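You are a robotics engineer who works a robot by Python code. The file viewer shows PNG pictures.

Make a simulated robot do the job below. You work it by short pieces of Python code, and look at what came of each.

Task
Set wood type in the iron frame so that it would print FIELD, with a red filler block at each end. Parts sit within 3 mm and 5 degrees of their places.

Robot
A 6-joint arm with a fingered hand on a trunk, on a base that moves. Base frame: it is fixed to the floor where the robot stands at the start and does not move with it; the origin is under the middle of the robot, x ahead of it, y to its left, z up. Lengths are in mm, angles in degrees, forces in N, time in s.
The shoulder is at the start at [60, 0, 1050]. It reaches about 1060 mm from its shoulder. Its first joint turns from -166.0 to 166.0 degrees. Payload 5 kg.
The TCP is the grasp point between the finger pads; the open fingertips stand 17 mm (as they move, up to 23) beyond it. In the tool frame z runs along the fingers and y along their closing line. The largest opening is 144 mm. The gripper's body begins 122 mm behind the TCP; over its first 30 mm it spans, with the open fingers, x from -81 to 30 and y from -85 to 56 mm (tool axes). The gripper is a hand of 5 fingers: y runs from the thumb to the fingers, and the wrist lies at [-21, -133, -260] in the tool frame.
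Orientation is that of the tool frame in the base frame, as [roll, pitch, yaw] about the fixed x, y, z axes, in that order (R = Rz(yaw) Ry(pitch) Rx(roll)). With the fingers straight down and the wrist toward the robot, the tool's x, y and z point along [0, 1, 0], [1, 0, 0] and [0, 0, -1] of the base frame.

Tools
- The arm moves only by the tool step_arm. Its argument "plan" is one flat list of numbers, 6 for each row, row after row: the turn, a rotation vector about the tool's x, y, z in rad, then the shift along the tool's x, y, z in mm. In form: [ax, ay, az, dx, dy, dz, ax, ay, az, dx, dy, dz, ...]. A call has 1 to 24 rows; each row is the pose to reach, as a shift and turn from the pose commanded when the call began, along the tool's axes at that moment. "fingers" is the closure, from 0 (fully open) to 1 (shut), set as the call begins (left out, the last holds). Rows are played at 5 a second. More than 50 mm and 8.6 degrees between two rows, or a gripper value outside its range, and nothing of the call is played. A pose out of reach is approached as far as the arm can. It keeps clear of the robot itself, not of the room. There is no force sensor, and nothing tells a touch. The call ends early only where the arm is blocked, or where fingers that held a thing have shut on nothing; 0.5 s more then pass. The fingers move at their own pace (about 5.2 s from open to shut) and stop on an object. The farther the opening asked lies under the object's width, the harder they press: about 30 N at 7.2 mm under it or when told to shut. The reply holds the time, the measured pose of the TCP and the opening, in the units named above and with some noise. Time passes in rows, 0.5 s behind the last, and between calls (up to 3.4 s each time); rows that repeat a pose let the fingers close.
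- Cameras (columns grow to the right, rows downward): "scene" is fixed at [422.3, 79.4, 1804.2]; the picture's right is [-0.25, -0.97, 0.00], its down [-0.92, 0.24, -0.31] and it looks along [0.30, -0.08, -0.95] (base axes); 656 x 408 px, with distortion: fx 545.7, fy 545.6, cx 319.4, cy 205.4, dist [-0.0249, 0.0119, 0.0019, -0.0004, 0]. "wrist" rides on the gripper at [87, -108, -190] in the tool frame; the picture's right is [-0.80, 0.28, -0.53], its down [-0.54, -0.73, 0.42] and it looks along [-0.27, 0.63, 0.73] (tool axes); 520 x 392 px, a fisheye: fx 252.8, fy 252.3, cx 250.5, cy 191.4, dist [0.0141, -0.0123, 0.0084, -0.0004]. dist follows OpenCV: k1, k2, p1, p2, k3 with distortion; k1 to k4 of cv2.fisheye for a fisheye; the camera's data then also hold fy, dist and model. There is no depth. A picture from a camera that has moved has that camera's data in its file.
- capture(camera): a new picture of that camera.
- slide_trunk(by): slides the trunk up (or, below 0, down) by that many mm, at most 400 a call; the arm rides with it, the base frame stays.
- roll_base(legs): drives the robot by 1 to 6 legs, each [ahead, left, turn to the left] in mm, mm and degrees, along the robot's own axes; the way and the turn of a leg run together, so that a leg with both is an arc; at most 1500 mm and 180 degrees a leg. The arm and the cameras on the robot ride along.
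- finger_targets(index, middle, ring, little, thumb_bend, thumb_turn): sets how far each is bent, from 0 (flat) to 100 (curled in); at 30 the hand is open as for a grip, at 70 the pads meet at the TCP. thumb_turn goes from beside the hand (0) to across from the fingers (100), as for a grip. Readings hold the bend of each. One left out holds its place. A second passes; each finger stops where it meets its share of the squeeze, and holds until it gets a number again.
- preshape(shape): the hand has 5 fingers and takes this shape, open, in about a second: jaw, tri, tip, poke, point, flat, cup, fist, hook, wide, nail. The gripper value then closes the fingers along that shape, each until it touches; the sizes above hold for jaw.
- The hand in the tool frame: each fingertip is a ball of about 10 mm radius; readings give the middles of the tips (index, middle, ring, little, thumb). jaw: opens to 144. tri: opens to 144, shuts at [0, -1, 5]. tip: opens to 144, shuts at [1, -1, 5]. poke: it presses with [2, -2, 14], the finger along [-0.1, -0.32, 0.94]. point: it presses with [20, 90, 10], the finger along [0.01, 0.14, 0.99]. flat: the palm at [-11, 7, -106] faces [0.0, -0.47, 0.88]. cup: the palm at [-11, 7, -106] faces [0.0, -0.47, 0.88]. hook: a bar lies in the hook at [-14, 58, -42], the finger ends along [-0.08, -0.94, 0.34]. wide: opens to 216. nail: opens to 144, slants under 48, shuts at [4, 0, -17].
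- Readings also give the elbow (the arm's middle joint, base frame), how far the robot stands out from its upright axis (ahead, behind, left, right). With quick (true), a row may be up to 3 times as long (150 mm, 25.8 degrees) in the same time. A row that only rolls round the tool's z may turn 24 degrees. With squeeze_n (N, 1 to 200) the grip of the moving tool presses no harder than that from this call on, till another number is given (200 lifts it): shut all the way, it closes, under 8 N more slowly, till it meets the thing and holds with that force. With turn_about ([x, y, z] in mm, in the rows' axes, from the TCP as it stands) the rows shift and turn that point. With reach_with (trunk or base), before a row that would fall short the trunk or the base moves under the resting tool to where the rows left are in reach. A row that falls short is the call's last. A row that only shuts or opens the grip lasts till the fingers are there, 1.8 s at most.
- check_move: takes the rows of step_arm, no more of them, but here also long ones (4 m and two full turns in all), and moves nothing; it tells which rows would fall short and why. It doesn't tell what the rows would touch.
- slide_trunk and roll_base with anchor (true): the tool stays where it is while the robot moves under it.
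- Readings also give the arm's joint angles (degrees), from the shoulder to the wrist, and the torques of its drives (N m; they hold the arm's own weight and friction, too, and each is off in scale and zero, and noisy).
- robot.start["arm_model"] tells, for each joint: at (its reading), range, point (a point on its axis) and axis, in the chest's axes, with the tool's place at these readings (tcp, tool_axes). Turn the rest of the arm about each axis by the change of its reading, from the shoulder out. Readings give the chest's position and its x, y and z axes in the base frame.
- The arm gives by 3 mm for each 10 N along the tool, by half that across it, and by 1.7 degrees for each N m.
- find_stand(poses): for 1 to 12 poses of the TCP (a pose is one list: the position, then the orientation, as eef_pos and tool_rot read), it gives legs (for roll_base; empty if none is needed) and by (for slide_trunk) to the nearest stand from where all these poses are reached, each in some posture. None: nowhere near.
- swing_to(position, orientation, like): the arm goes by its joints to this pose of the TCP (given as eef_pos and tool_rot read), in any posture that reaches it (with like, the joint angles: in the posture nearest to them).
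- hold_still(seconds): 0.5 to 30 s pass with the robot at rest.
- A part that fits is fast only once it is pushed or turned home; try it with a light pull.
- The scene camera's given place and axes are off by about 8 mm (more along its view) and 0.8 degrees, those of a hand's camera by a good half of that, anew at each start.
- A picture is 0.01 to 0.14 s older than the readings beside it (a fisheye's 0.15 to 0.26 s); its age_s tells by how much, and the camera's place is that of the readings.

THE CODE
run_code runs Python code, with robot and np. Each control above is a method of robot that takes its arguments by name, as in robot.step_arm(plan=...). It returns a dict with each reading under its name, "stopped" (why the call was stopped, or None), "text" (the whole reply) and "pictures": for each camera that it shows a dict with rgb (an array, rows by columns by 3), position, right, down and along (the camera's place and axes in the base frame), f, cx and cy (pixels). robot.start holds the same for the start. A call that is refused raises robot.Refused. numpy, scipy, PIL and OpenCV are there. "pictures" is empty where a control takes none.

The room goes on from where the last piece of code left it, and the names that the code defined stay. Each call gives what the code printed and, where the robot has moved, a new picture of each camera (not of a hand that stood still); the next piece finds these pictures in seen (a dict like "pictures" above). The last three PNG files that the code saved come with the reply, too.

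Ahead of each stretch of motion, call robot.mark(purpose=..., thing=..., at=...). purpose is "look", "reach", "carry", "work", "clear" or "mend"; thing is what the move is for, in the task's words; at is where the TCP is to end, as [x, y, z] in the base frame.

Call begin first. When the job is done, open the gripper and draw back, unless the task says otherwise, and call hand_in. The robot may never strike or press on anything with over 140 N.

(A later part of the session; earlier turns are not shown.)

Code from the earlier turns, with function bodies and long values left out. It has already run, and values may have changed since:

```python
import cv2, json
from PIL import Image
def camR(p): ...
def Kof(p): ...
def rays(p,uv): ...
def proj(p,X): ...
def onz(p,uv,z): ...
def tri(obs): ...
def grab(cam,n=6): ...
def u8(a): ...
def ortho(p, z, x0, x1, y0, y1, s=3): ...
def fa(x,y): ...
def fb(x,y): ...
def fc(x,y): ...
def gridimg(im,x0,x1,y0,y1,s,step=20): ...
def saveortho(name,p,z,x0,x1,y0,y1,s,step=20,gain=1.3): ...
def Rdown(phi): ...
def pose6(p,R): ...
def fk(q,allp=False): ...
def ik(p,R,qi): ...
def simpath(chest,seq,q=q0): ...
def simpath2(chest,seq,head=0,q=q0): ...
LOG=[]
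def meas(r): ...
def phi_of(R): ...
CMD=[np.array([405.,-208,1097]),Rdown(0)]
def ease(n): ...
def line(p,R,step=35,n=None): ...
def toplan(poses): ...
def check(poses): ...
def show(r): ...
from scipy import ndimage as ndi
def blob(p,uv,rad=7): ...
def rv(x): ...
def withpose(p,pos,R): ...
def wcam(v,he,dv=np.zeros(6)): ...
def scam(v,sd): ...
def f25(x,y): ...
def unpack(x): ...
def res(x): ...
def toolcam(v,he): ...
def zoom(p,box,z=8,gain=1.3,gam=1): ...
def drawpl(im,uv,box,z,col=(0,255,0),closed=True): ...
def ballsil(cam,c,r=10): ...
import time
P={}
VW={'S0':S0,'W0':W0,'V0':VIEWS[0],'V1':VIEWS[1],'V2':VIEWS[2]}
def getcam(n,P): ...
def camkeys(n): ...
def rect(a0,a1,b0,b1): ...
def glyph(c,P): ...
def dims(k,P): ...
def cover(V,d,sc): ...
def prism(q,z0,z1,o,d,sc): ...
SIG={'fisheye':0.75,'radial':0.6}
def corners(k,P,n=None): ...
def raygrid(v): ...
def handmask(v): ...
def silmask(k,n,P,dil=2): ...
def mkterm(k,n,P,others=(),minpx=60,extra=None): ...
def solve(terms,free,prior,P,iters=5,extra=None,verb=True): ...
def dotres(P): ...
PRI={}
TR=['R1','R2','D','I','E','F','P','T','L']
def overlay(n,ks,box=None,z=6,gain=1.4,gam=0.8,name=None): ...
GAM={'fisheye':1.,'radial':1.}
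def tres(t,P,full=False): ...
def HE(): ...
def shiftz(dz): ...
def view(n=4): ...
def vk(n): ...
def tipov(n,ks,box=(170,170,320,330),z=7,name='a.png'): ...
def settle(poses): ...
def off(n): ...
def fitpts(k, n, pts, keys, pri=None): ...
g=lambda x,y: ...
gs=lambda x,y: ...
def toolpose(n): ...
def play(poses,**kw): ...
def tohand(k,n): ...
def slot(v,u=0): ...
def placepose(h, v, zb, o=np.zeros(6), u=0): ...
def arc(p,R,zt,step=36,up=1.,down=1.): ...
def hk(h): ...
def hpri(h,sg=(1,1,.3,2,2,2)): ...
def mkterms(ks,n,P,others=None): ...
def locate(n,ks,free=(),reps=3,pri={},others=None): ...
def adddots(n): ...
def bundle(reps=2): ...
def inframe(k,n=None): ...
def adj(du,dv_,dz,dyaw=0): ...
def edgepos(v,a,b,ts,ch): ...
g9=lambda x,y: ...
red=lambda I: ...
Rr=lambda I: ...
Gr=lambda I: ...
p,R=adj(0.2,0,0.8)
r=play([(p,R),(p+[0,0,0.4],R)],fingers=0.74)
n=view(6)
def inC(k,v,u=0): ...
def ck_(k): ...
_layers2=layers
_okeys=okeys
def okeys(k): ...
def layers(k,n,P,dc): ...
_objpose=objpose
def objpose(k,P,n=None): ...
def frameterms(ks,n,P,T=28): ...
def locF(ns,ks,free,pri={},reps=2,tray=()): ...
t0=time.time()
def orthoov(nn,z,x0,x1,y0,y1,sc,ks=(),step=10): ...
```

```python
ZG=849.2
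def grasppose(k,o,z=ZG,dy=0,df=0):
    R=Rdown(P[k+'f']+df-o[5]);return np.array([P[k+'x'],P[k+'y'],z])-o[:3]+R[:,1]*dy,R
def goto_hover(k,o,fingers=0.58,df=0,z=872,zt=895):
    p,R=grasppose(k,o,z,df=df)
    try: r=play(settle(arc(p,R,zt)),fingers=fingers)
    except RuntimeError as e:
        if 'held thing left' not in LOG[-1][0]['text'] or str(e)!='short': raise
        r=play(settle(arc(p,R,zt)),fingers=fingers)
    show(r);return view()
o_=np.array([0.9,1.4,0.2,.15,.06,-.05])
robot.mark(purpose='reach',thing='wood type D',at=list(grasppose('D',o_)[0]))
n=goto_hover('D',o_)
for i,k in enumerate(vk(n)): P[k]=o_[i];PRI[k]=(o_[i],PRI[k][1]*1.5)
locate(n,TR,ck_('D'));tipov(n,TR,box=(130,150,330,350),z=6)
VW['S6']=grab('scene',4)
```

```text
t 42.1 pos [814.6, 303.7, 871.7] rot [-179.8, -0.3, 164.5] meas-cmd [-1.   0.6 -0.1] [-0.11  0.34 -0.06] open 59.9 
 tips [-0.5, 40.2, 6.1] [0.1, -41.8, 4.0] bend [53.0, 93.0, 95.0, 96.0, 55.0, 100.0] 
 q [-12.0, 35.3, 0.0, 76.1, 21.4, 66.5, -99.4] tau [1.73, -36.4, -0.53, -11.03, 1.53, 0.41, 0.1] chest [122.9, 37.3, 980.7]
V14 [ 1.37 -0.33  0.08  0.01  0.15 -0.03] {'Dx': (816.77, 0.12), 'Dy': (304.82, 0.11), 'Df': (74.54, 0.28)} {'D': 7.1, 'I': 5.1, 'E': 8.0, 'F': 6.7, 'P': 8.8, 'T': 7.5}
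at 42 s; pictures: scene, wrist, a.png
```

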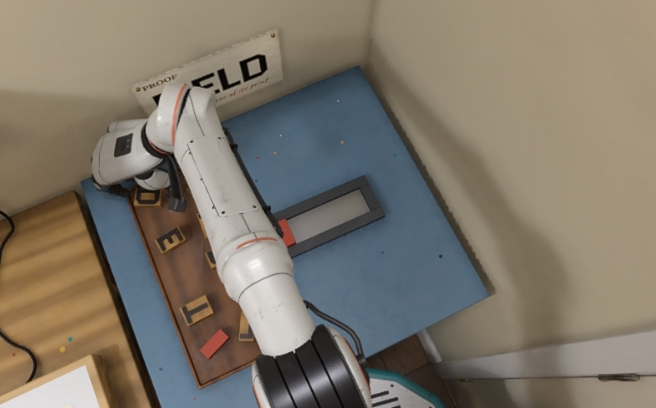

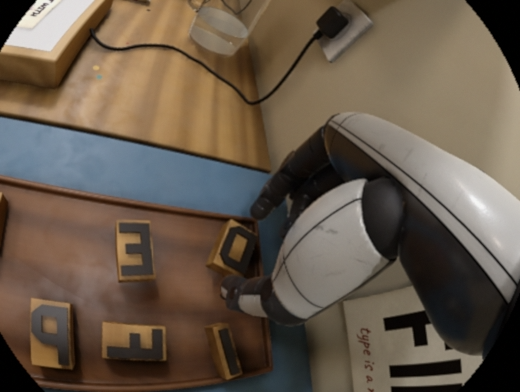

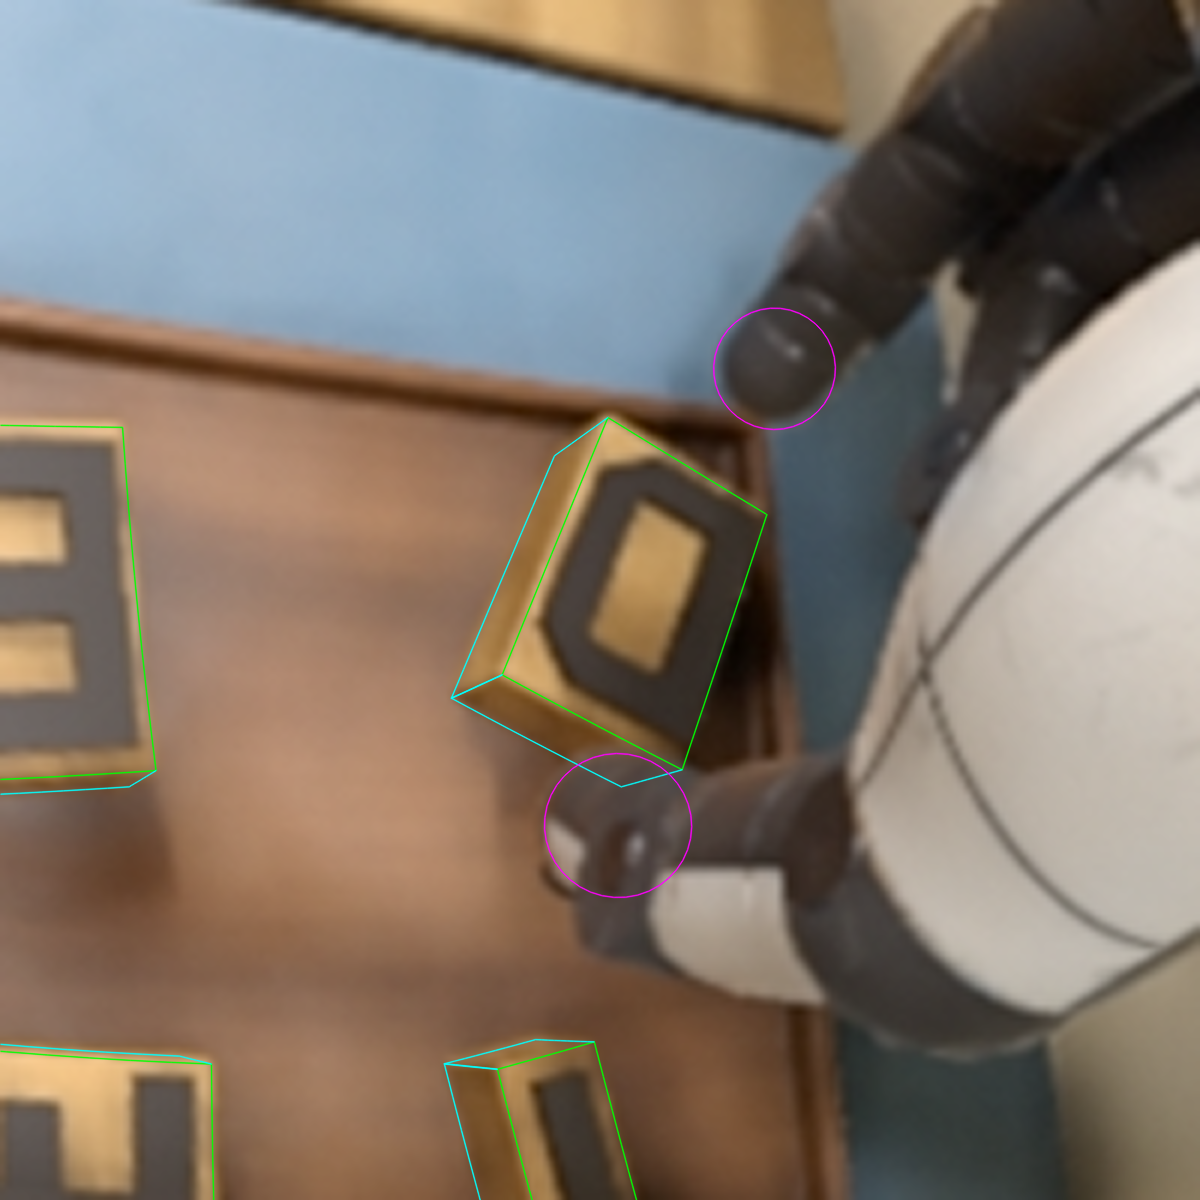

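```python
print('poster pin',tri([(getcam('S0',P),fb(611,102)),(getcam('W0',P),fc(1157,92)),(getcam('V0',P),np.array([292.5,43.5]))]))
def grip(k,n,dy=0,df=0,z=ZG,sq=6):
    p,R=grasppose(k,off(n),z,dy,df)
    r=play(settle([(p+[0,0,16],R),(p+[0,0,6],R),(p,R)]));show(r)
    r=play([(p,R),(p+[0,0,0.01],R)],fingers=1.0,squeeze_n=sq);show(r);m=view()
    for i,q in enumerate(vk(m)): P[q]=off(n)[i];PRI[q]=(P[q],PRI[q][1]*1.5)
    locate(m,TR,ck_(k));tohand(k,m);tipov(m,[k],box=(190,190,300,320),z=9);return m
n=grip('D',n)
```

```text
poster pin (array([ 971.24743724,   14.19122654, 1032.3384872 ]), [array([ 0.7, -0.4]), array([-0.3, -0.4]), array([-0.3,  0.3])])
t 43.4 pos [814.5, 306.5, 849.4] rot [-179.8, -0.3, 164.5] meas-cmd [-0.9  1.3  0.3] [-0.11  0.34 -0.07] open 59.9 
 tips [-0.5, 40.2, 6.1] [0.1, -41.8, 4.0] bend [53.0, 93.0, 95.0, 96.0, 55.0, 100.0] 
 q [-12.2, 36.5, 0.0, 77.5, 23.4, 64.0, -100.5] tau [1.66, -34.94, -1.02, -11.14, 1.44, 0.7, 0.2] chest [123.0, 37.3, 980.7]
t 45.1 pos [814.9, 306.9, 849.4] rot [-179.8, -0.3, 164.5] meas-cmd [-0.5  1.7  0.3] [-0.11  0.34 -0.07] open 46.9 
 tips [0.1, 33.2, 6.0] [-0.3, -34.6, 3.4] bend [57.0, 99.0, 100.0, 100.0, 57.0, 100.0] 
 q [-12.2, 36.6, 0.0, 77.4, 23.4, 64.0, -100.4] tau [1.66, -35.6, -0.65, -10.93, 1.45, 0.52, 0.14] chest [123.0, 37.3, 980.7]
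V15 [ 0.79 -0.3   0.35  0.31 -0.09 -0.01] {'Dx': (816.37, 0.12), 'Dy': (303.75, 0.11), 'Df': (74.36, 0.24)} {'D': 7.3, 'I': 6.6, 'E': 9.2, 'F': 6.2, 'P': 9.3}
Dh [-1.02, -0.46, -1.3, -0.21, 0.0, 0.32]
at 45 s; pictures: scene, wrist, a.png
```

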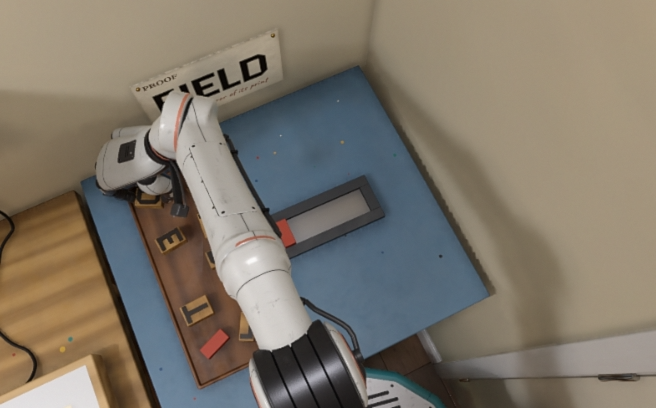

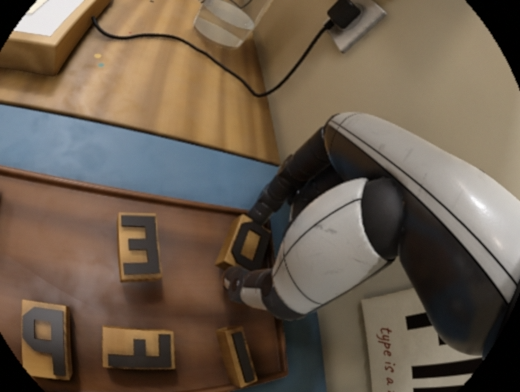

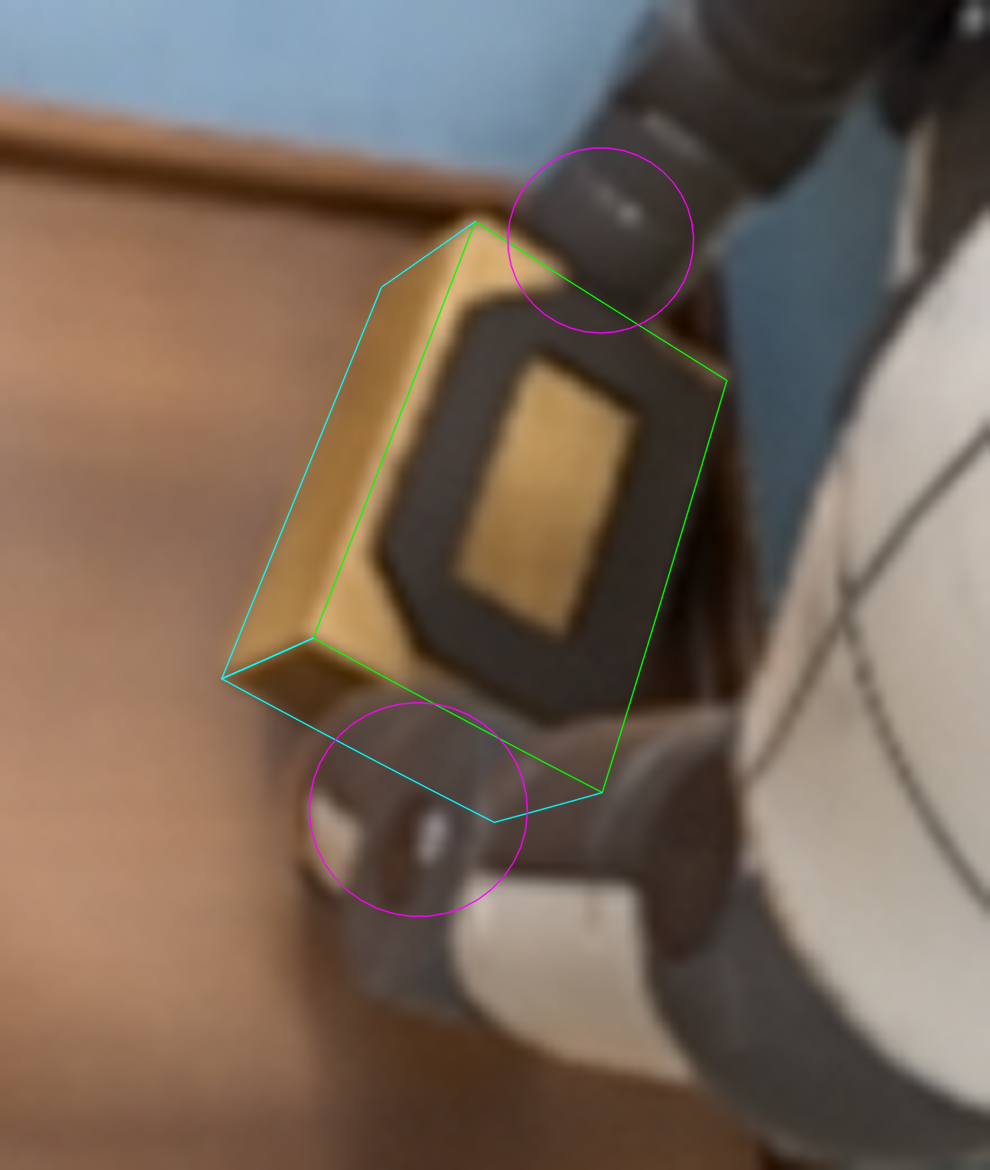

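```python
INF=['R1c']
def carry(k,v,o,zb=15,zt=895):
    h=k+'h';p,R=placepose(h,v,zb,o)
    robot.mark(purpose='carry',thing='red filler block' if k[0]=='R' else 'wood type '+k,at=list(placepose(h,v,4,o)[0]))
    r=play(settle(arc(p,R,zt)));show(r);m=view(8)
    if k in TR: TR.remove(k)
    for i,q in enumerate(vk(m)): P[q]=o[i];PRI[q]=(o[i],PRI[q][1]*2)
    return m
def measure(m,h,sgz=.3):
    locF([m],INF+[h],hk(h)+ck_(INF[-1]),pri=hpri(h,(1.5,1.5,sgz,3,2,2)),reps=3);tipov(m,INF+[h,'C'],box=(140,150,320,330),z=7)
n=carry('D',44.2,np.array([0.3,1.0,0.3,.15,.06,-.05]))
locate(n,['C']+TR,others=TR+INF+['Dh'])
measure(n,'Dh')
```

```text
t 48.6 pos [691.1, 44.2, 865.2] rot [-179.6, 0.1, 100.0] meas-cmd [0.4 1.4 1. ] [-0.17  0.38 -0.13] open 46.3 
 tips [0.1, 33.2, 6.0] [-1.2, -34.1, 4.1] bend [57.0, 100.0, 100.0, 100.0, 57.0, 100.0] 
 q [5.6, -1.5, 0.0, 127.6, 21.6, 23.4, -44.5] tau [1.32, -19.78, -0.53, -10.65, 0.38, -1.8, 0.21] chest [120.5, 38.4, 980.7]
V16 [ 0.14 -0.07  0.08 -0.27  0.1  -0.18] {} {'C': 3.2, 'I': 5.9, 'E': 9.9, 'F': 5.9, 'P': 8.4, 'T': 7.3, 'L': 4.9}
[('V16', array([ 0.29, -0.13, -0.11, -0.22,  0.02, -0.06]))] {'Dhx': (-1.0, 0.16), 'Dhy': (-1.14, 0.12), 'Dhz': (-1.45, 0.26), 'Dhf': (1.46, 0.22), 'Dhp': (-0.28, 0.27), 'Dhq': (-0.68, 0.43), 'R1cx': (684.09, 0.11), 'R1cy': (73.97, 0.12), 'R1cf': (10.88, 0.17)} rms 3.4 5.9
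R1c top [-0.65 75.62 19.2 ] bottom [-0.65 75.62  0.  ] rpy [0.   0.   1.01]
Dh top [-0.18 42.41 34.51] bottom [4.000e-02 4.223e+01 1.444e+01] rpy [-0.51 -0.61  1.67]
at 49 s; pictures: scene, wrist, a.png
```

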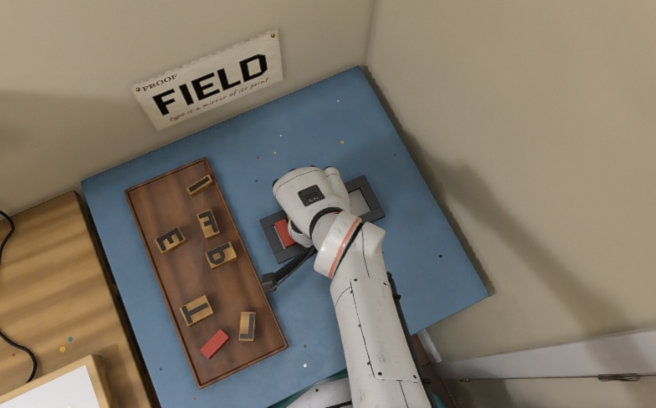

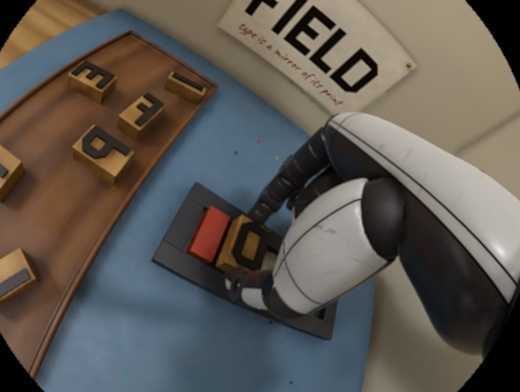

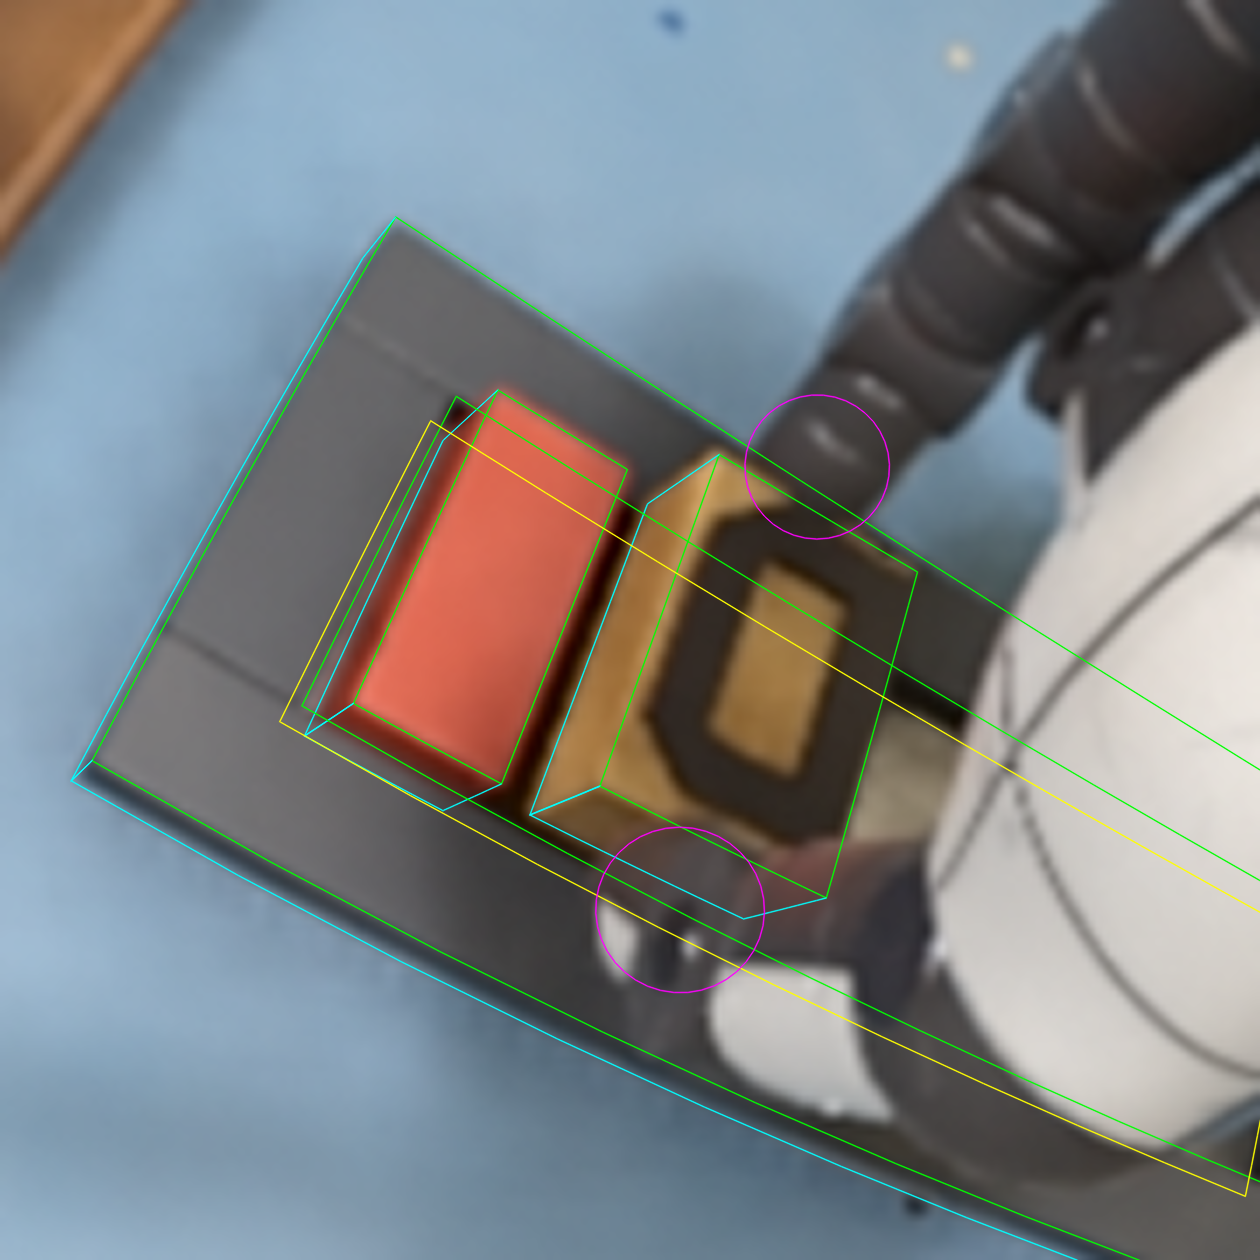

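```python
Q=dict(P)
shape=['wR','LR','HR','Lb','H','s','mt','mb','ms','hg','ch','mid']+['w'+c for c in 'FIELDPT']
vs={'V9':['R2','T','L','P','F'],'V5':['R2','T','L'],'V14':['D','E','F','P','I'],'V15':['E','F','P','I'],'V16':['E','F','P','I']}
for g_ in(2.2,1.6):
    GAM['fisheye']=g_;Q=dict(P)
    fr=shape+sum([ck_(k) for k in['R2','T','L','P','F','D','E','I']],[])+sum([vk(x) for x in vs],[])
    pri={**PRI,**{k:(P[k],0.4) for k in fr if k[-1] in 'xy'}}
    for rep in range(2):
        tt=sum([mkterms(ks,x,Q,ks+(['R1'] if x in('V9','V5') else [])) for x,ks in vs.items()],[]);sg_,e=solve(tt,fr,pri,Q,4,verb=False)
    print(g_,np.mean(e).round(2),{k:round(float(Q[k]),2) for k in shape},2*Q['wR']+sum(Q['w'+c] for c in 'FIELD'))
GAM['fisheye']=2.2
P_b=dict(P)
locF(['V16'],['R1c','Dh'],['Cb'])
tt=frameterms(['R1c'],'V13',P)+frameterms(['R1c','Dh'],'V16',P)+frameterms(['R1h'],'V10',P)
Q=dict(P_b);sg_,e=solve(tt,['Cb','CW','CB','wR','LR','HR']+ck_('R1c')+vk('V13')+vk('V16')+vk('V10'),PRI,Q,6,verb=False);print({k:(round(float(Q[k]),2),round(float(sg_[k]),2)) for k in sg_ if '_' not in k})
P.update(P_b)
```

```text
2.2 6.74 {'wR': 20.96, 'LR': 48.72, 'HR': 19.4, 'Lb': 48.8, 'H': 19.81, 's': 8.17, 'mt': 2.95, 'mb': 3.02, 'ms': 1.5, 'hg': 4.0, 'ch': 7.63, 'mid': 0.81, 'wF': 27.25, 'wI': 16.16, 'wE': 29.13, 'wL': 25.31, 'wD': 33.38, 'wP': 31.12, 'wT': 34.92} 173.15531580233625
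1.6 6.16 {'wR': 21.1, 'LR': 48.98, 'HR': 18.89, 'Lb': 49.08, 'H': 19.73, 's': 8.03, 'mt': 3.15, 'mb': 3.22, 'ms': 1.65, 'hg': 3.77, 'ch': 7.61, 'mid': 0.81, 'wF': 27.41, 'wI': 16.32, 'wE': 29.3, 'wL': 25.38, 'wD': 33.46, 'wP': 31.31, 'wT': 35.03} 174.08038706022506
[('V16', array([ 0.31, -0.15,  0.03, -0.17,  0.12, -0.04]))] {'Cb': (828.31, 0.19)} rms 3.4 6.4
R1c top [-0.65 75.62 19.2 ] bottom [-0.65 75.62  0.  ] rpy [0.   0.   1.01]
Dh top [-0.16 42.38 34.43] bottom [2.000e-02 4.223e+01 1.436e+01] rpy [-0.44 -0.52  1.68]
{'Cb': (827.51, 0.2), 'CW': (51.11, 0.13), 'CB': (19.63, 0.06), 'wR': (21.23, 0.07), 'LR': (49.42, 0.13), 'HR': (18.94, 0.28), 'R1cx': (684.6, 0.13), 'R1cy': (73.55, 0.1), 'R1cf': (10.73, 0.14)}
at 49 s; pictures: none, as the robot has not moved
```

```python
P.update(wR=20.95,LR=48.8,Lb=48.8,wF=27.25,wI=16.15,wE=29.15,wL=25.3,wD=33.3,mt=2.95,mb=3.0,ms=1.5,hg=3.95,H=19.9)
P['Dhz']-=0.15
P['Cb']=827.6;P['HR']=19.0
def state(h,m):
    A=rv([0,0,P['Cf']]);c0=np.array([P['Cx'],P['Cy'],P['Cb']]);X=(corners(h,P,m)-c0)@A;B=A.T@objpose(h,P,m)[1]
    return X.mean(0),np.degrees(np.arctan2(B[1,0],B[0,0]))
def lower(h,m,v_in,v_end,ztcp=854.3,u=0):
    c,yaw=state(h,m);dz=ztcp-toolpose(m)[0][2]
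    p,R=adj(u-c[0],v_in-c[1],dz,-yaw);p2,_=adj(u-c[0],v_end-c[1],dz,-yaw)
    rows=[(p+[0,0,7.5],R),(p+[0,0,4],R),(p+[0,0,1],R)]
    if abs(v_end-v_in)>1.5: rows.append(((p+p2)/2+[0,0,.2],R))
    r=play(settle(rows+[(p2,R)]));show(r);m2=view(8)
    for i,q in enumerate(vk(m2)): P[q]=off(m)[i];PRI[q]=(P[q],PRI[q][1]*1.5)
    return m2
n=lower('Dh',n,46.3,50.0)
P['R1cy']+=1.2;P['R1cx']+=0.2
measure(n,'Dh')
```

```text
t 50.0 pos [690.4, 52.9, 853.9] rot [-179.7, 0.1, 98.5] meas-cmd [ 0.9  2.6 -0.5] [-0.14  0.28  0.04] open 45.9 
 tips [0.1, 33.2, 6.0] [-1.2, -34.1, 4.1] bend [56.0, 100.0, 100.0, 100.0, 57.0, 100.0] 
 q [4.0, -1.1, 0.0, 128.8, 19.4, 20.5, -38.7] tau [1.21, -20.04, -0.49, -10.83, 0.44, -1.42, 0.25] chest [120.5, 38.4, 980.7]
[('V17', array([-0.32, -0.27,  0.19, -0.42, -0.01,  0.09]))] {'Dhx': (-0.61, 0.18), 'Dhy': (-1.31, 0.14), 'Dhz': (-1.59, 0.27), 'Dhf': (2.16, 0.29), 'Dhp': (-0.4, 0.49), 'Dhq': (-0.89, 0.45), 'R1cx': (684.03, 0.11), 'R1cy': (76.52, 0.1), 'R1cf': (10.01, 0.21)} rms 3.7 8.0
R1c top [-0.28 78.14 19.  ] bottom [-0.28 78.14  0.  ] rpy [0.   0.   0.14]
Dh top [-0.39 49.89 25.41] bottom [-0.1  49.6   5.52] rpy [-0.85 -0.81  0.85]
at 50 s; pictures: scene, wrist, a.png
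```

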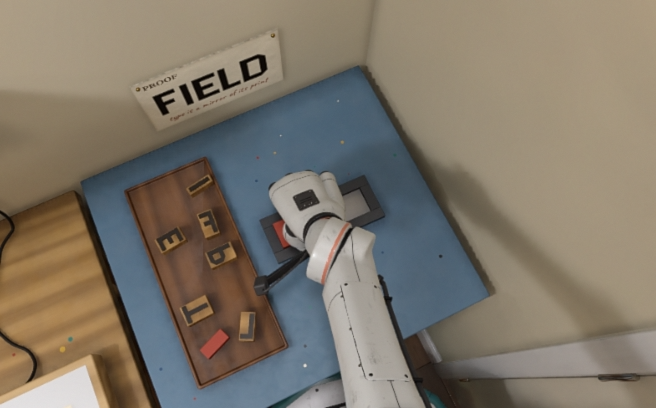

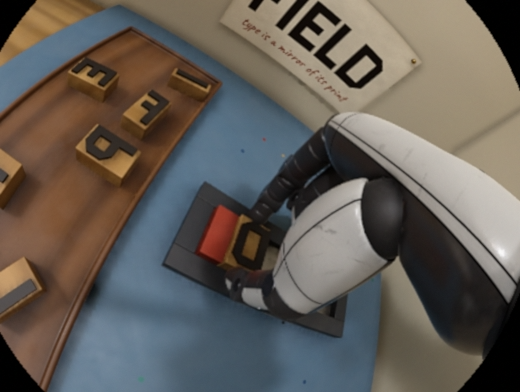

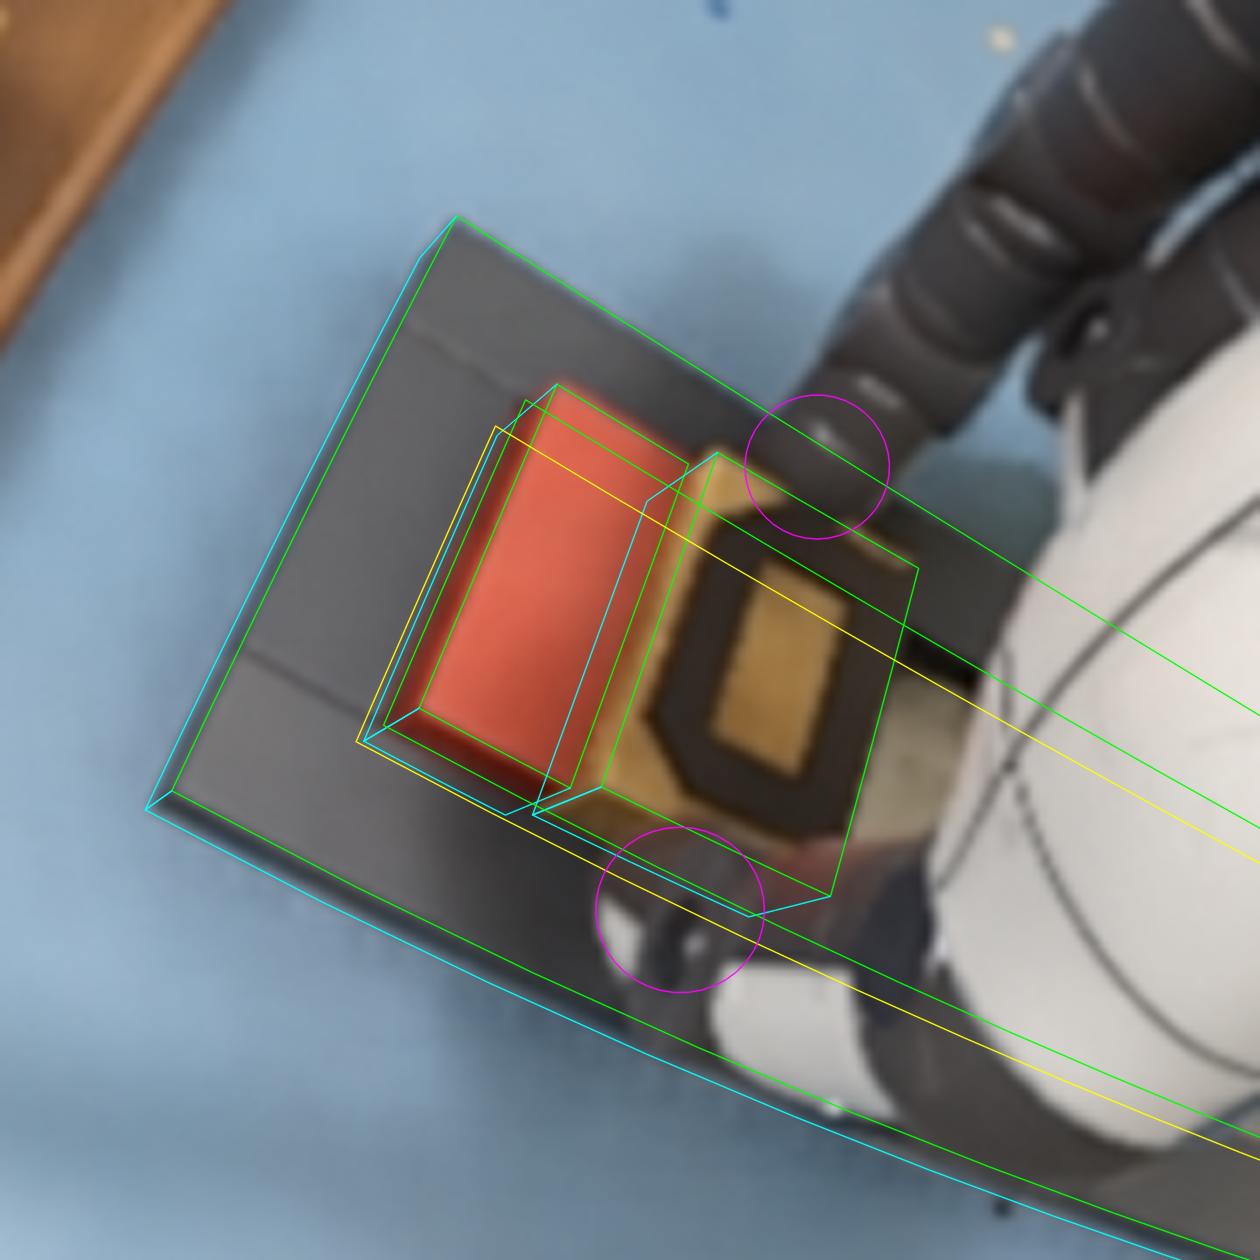

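```python
def release(k,m,du=0,dv_=0,dz=-0.7,dyaw=0):
    c,yaw=state(k+'h',m)
    robot.mark(purpose='clear',thing='red filler block' if k[0]=='R' else 'wood type '+k,at=list(CMD[0]+[0,0,30]))
    p,R=adj(du,dv_,dz,dyaw)
    r=play(settle([(p,R)]),fingers=0.58);show(r);m2=view(8)
    for i,q in enumerate(vk(m2)): P[q]=off(m)[i];PRI[q]=(P[q],PRI[q][1]*1.5)
    inC(k,c[1]+dv_);INF.append(k+'c')
    locF([m2],INF,sum([ck_(x) for x in INF],[]),reps=3);tipov(m2,INF+['C'],box=(110,130,320,330),z=6);return m2
n=release('D',n)
```

```text
t 51.7 pos [690.8, 52.5, 853.5] rot [-179.7, 0.1, 98.5] meas-cmd [ 1.3  2.2 -0.2] [-0.14  0.28  0.04] open 60.4 
 tips [0.5, 41.1, 6.0] [0.3, -42.1, 3.9] bend [52.0, 93.0, 95.0, 97.0, 52.0, 100.0] 
 q [4.0, -1.0, 0.0, 128.7, 19.7, 20.5, -39.0] tau [1.51, -20.16, -0.74, -10.51, 0.38, -1.83, 0.16] chest [120.5, 38.4, 980.7]
[('V18', array([ 0.08,  0.28,  0.61, -0.31,  0.06,  0.09]))] {'R1cx': (683.96, 0.1), 'R1cy': (77.57, 0.1), 'R1cf': (9.93, 0.23), 'Dcx': (688.4, 0.11), 'Dcy': (49.3, 0.11), 'Dcf': (10.09, 0.25)} rms 3.8 8.0
R1c top [-0.17 79.19 19.  ] bottom [-0.17 79.19  0.  ] rpy [0.   0.   0.06]
Dc top [-0.64 50.58 19.9 ] bottom [-0.64 50.58  0.  ] rpy [0.   0.   0.22]
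at 52 s; pictures: scene, wrist, a.png
```

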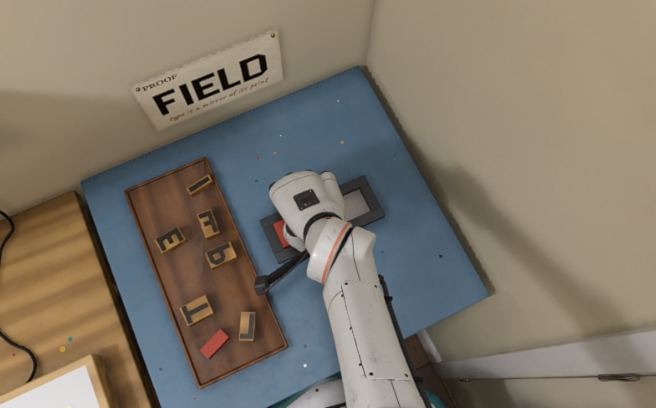

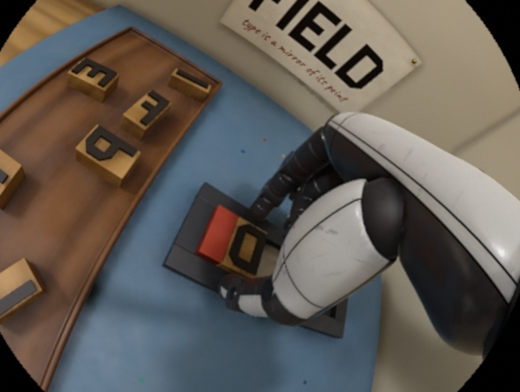

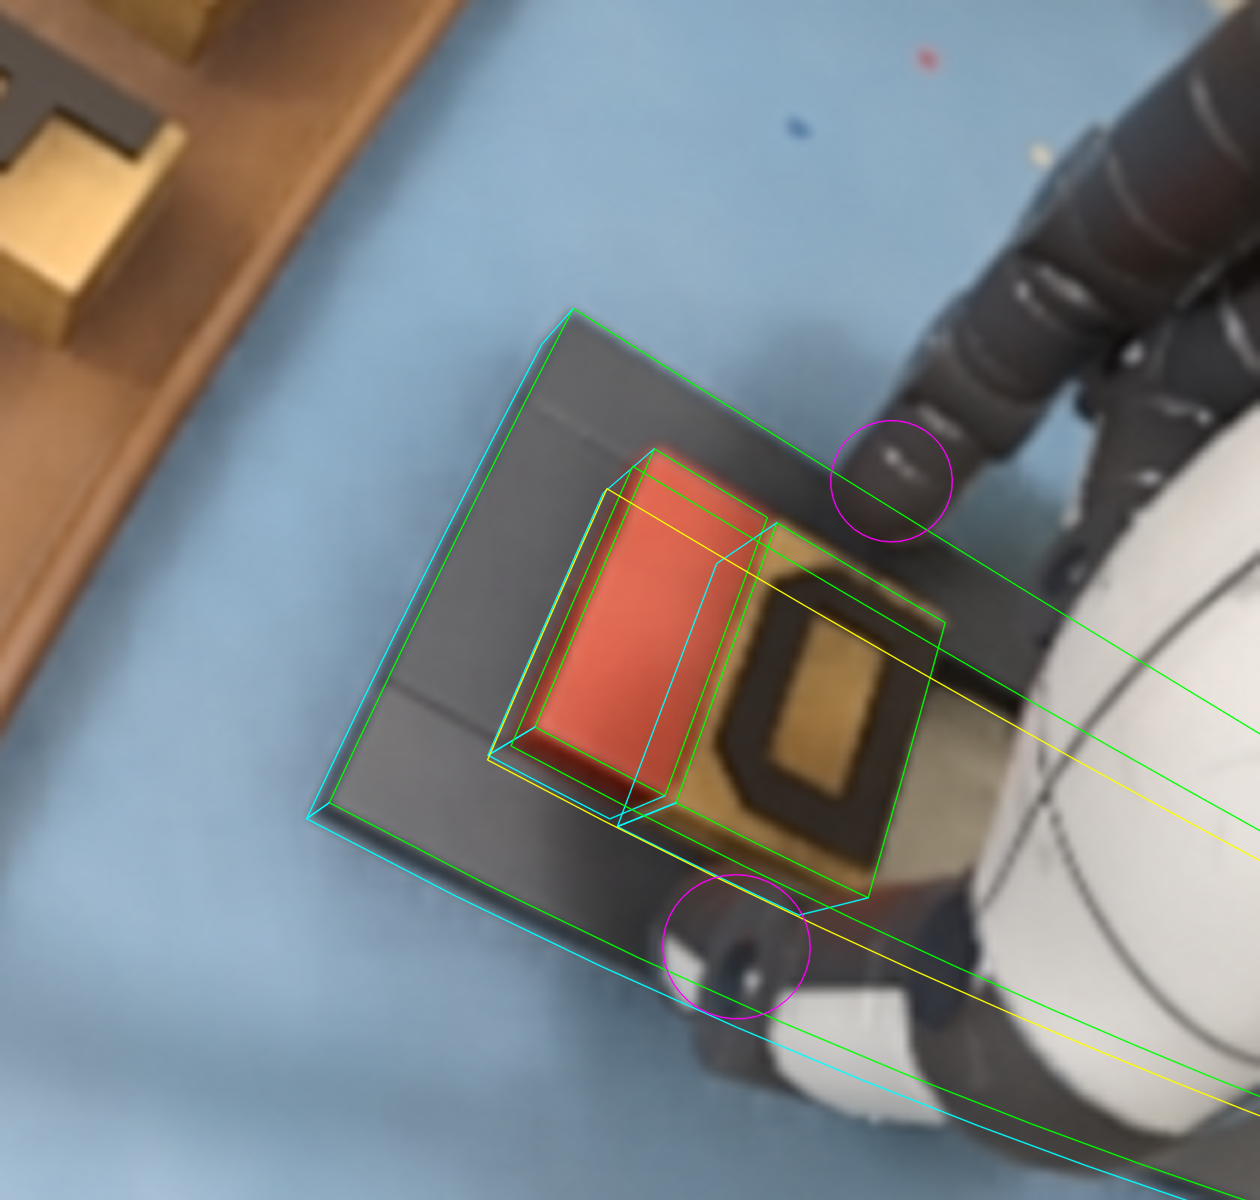

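```python
VW[n]['rgb']=(VW[n]['rgb']*8+grab('wrist',12)['rgb']*12)/20
def orthoC(nn,z,v0,v1,u0=-35,u1=35,sc=8,gain=1.7,ticks=True):
    cam=getcam(nn,P);us=u1-(np.arange(int((u1-u0)*sc))+.5)/sc;vs_=v1-(np.arange(int((v1-v0)*sc))+.5)/sc
    U,V=np.meshgrid(us,vs_,indexing='ij');X=np.c_[U.ravel(),V.ravel(),np.zeros(U.size)]@rv([0,0,P['Cf']]).T+[P['Cx'],P['Cy'],z]
    uv=proj(cam,X).astype(np.float32);im=u8(gain*cv2.remap(np.asarray(cam['rgb'],np.float32),uv[:,0].reshape(U.shape),uv[:,1].reshape(U.shape),cv2.INTER_CUBIC)).copy()
    for v in range(int(np.ceil(v0/5)*5),int(v1),5):
        c=int((v1-v)*sc);cv2.line(im,(c,0),(c,14 if v%10 else 24),(255,255,0),1)
        if v%10==0: cv2.putText(im,str(v),(c-10,38),0,0.4,(255,255,0),1)
    return im
Image.fromarray(orthoC(n,P['Cb']+19.5,20,115,sc=12)).save('a.png')
def orthoB(nn,k,sc=10,gain=1.7,dz=0):
    cam=getcam(nn,P);p,R=objpose(k,P,nn);us=32-(np.arange(64*sc)+.5)/sc;vs_=25-(np.arange(50*sc)+.5)/sc
    U,V=np.meshgrid(us,vs_,indexing='ij');X=np.c_[U.ravel(),V.ravel(),np.full(U.size,dz)]@R.T+p
    uv=proj(cam,X).astype(np.float32);im=u8(gain*cv2.remap(np.asarray(cam['rgb'],np.float32),uv[:,0].reshape(U.shape),uv[:,1].reshape(U.shape),cv2.INTER_CUBIC)).copy()
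    l,w,h=dims(k,P)
    for a,b in rect(-l/2,l/2,-w/2,w/2): cv2.drawMarker(im,(int((25-b)*sc),int((32-a)*sc)),(0,255,0),cv2.MARKER_CROSS,30,1)
    return im
Image.fromarray(np.vstack([np.hstack([orthoB('V18','Dc'),orthoB('V14','E'),orthoB('V14','F')]),np.hstack([orthoB('V14','I'),orthoB('V9','L'),orthoB('V9','R2')])])).save('b.png')
```

```text
at 52 s; pictures: a.png, b.png
```

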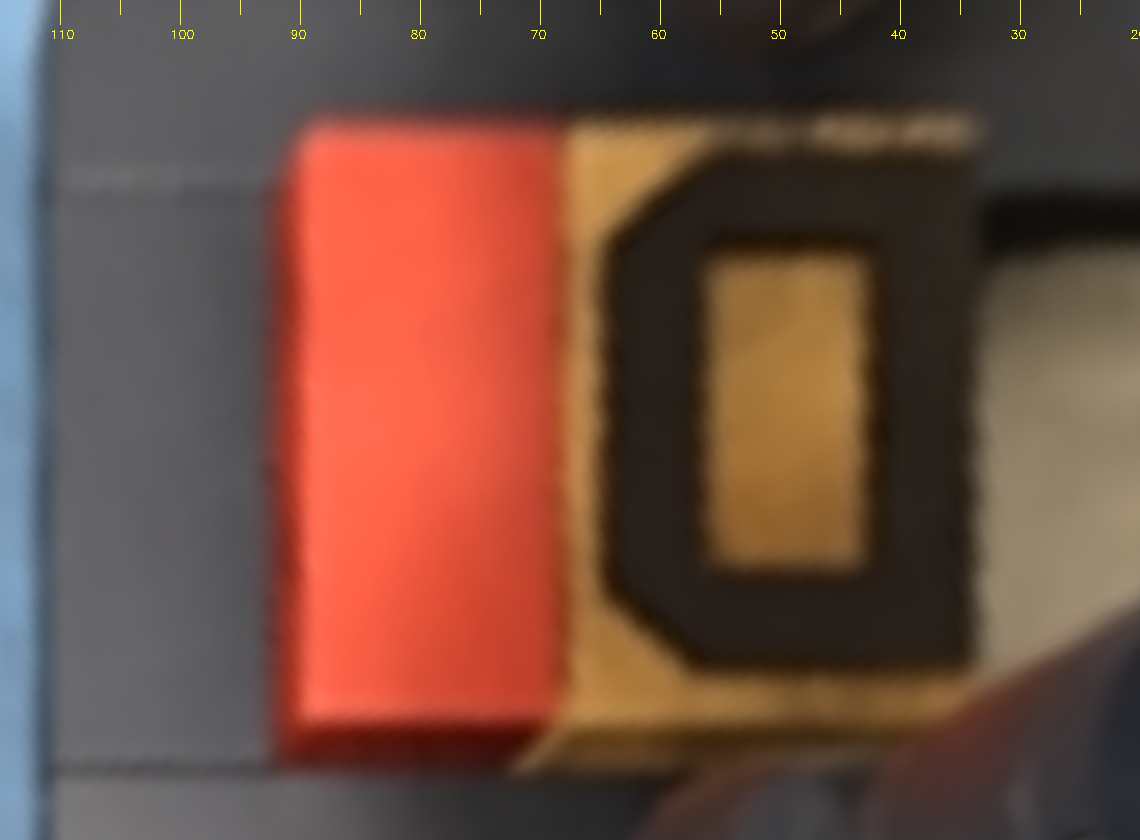

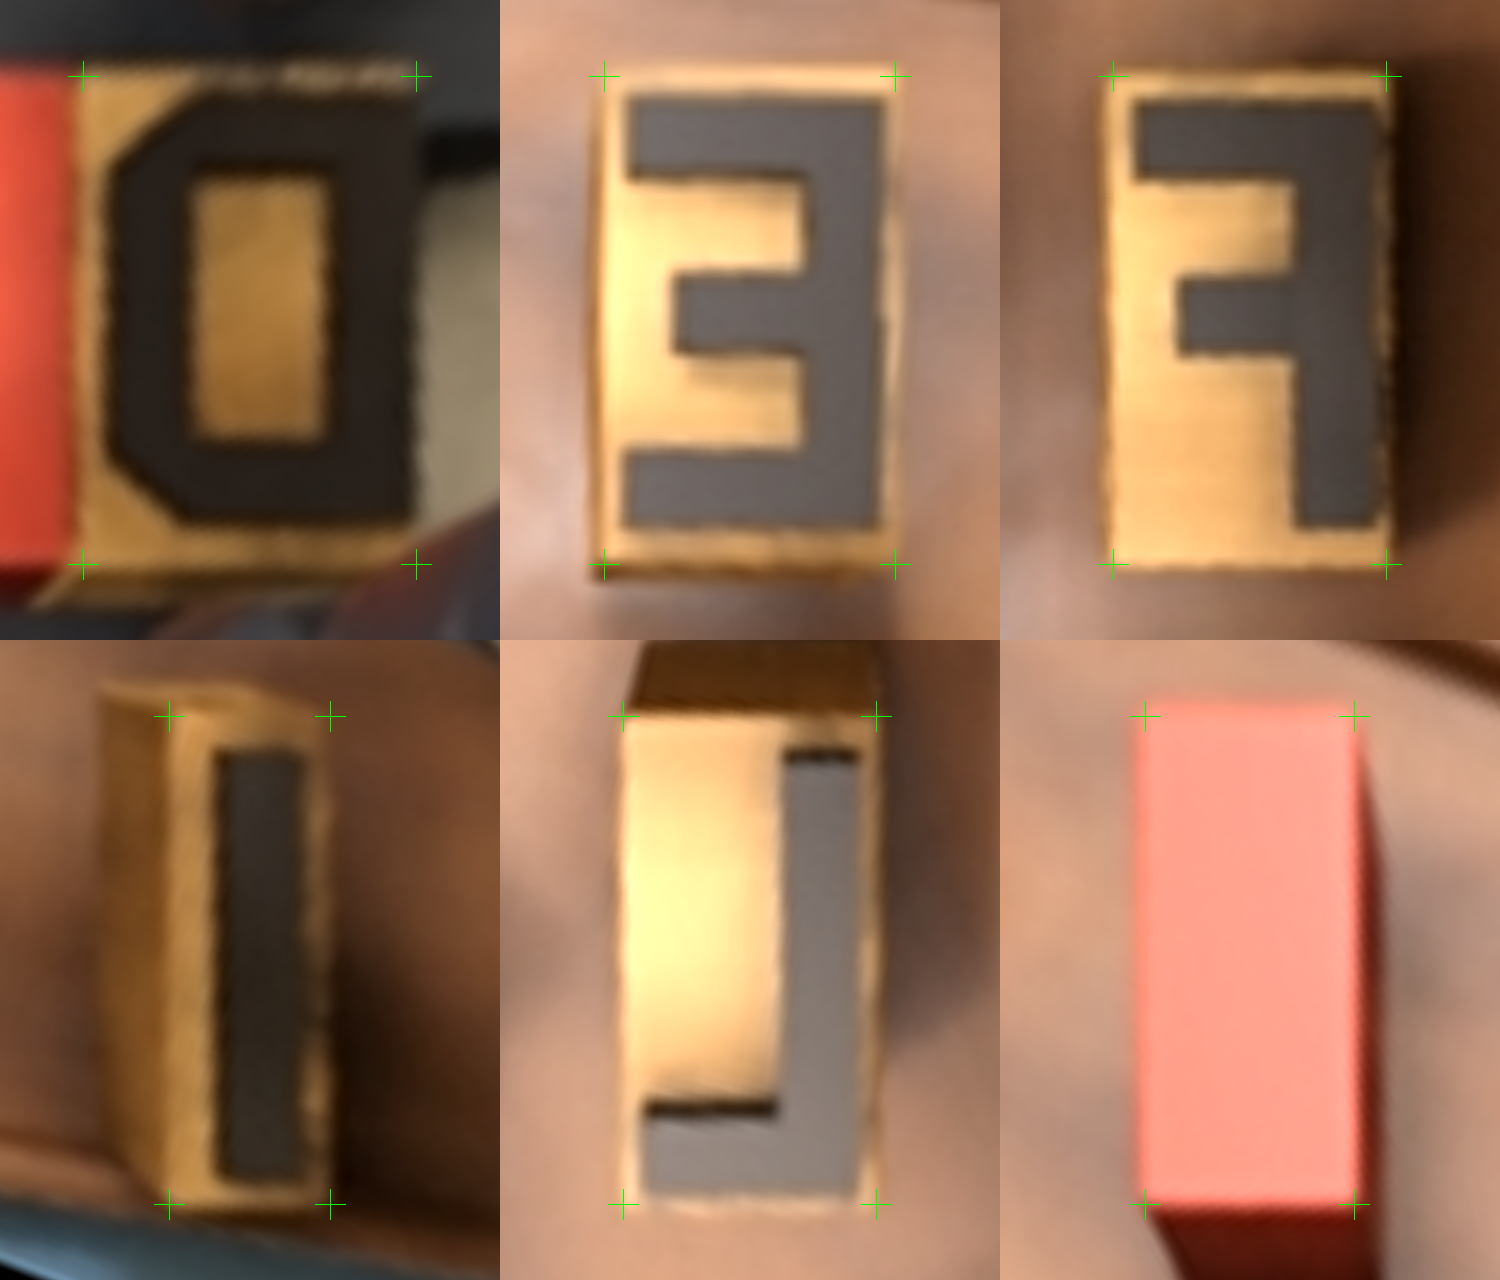

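```python
TW={'R':21.9,'D':34.1,'L':26.1,'E':30.0,'I':17.0,'F':28.1}
def hover(k,o,**kw):
    robot.mark(purpose='reach',thing='red filler block' if k[0]=='R' else 'wood type '+k,at=list(grasppose(k,o)[0]))
    m=goto_hover(k,o,**kw)
    for i,q in enumerate(vk(m)): P[q]=o[i];PRI[q]=(o[i],PRI[q][1]*2)
    locate(m,TR+['C'],others=TR+INF);locate(m,TR+['C'],ck_(k),others=TR+INF);tipov(m,TR,box=(130,150,330,350),z=6);return m
o_=np.array([0.1,0.2,0.3,-.2,.06,0])
n=hover('L',o_)
VW['S7']=grab('scene',4)
```

```text
t 54.3 pos [537.5, 177.9, 872.7] rot [179.8, 0.0, 73.0] meas-cmd [-0.5  0.9  1. ] [-0.06 -0.19 -0.13] open 61.0 
 tips [0.5, 41.1, 6.0] [0.3, -42.1, 3.9] bend [52.0, 93.0, 95.0, 96.0, 52.0, 100.0] 
 q [-35.5, -21.3, 0.0, 144.5, -58.4, 48.8, 70.7] tau [1.79, -10.13, -0.49, -10.47, -1.12, -1.0, 0.07] chest [120.4, 37.4, 980.0]
V19 [ 0.79  0.5   1.52 -0.4  -0.43 -0.14] {} {'R2': 4.4, 'I': 6.6, 'E': 7.9, 'F': 8.8, 'P': 6.9, 'T': 5.8, 'L': 5.6, 'C': 2.6}
V19 [ 0.76  0.53  1.71 -0.43 -0.39 -0.14] {'Lx': (538.19, 0.1), 'Ly': (176.9, 0.12), 'Lf': (-16.76, 0.29)} {'R2': 4.4, 'I': 6.5, 'E': 7.9, 'F': 8.8, 'P': 6.9, 'T': 5.8, 'L': 5.6, 'C': 2.6}
at 54 s; pictures: scene, wrist, a.png
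```

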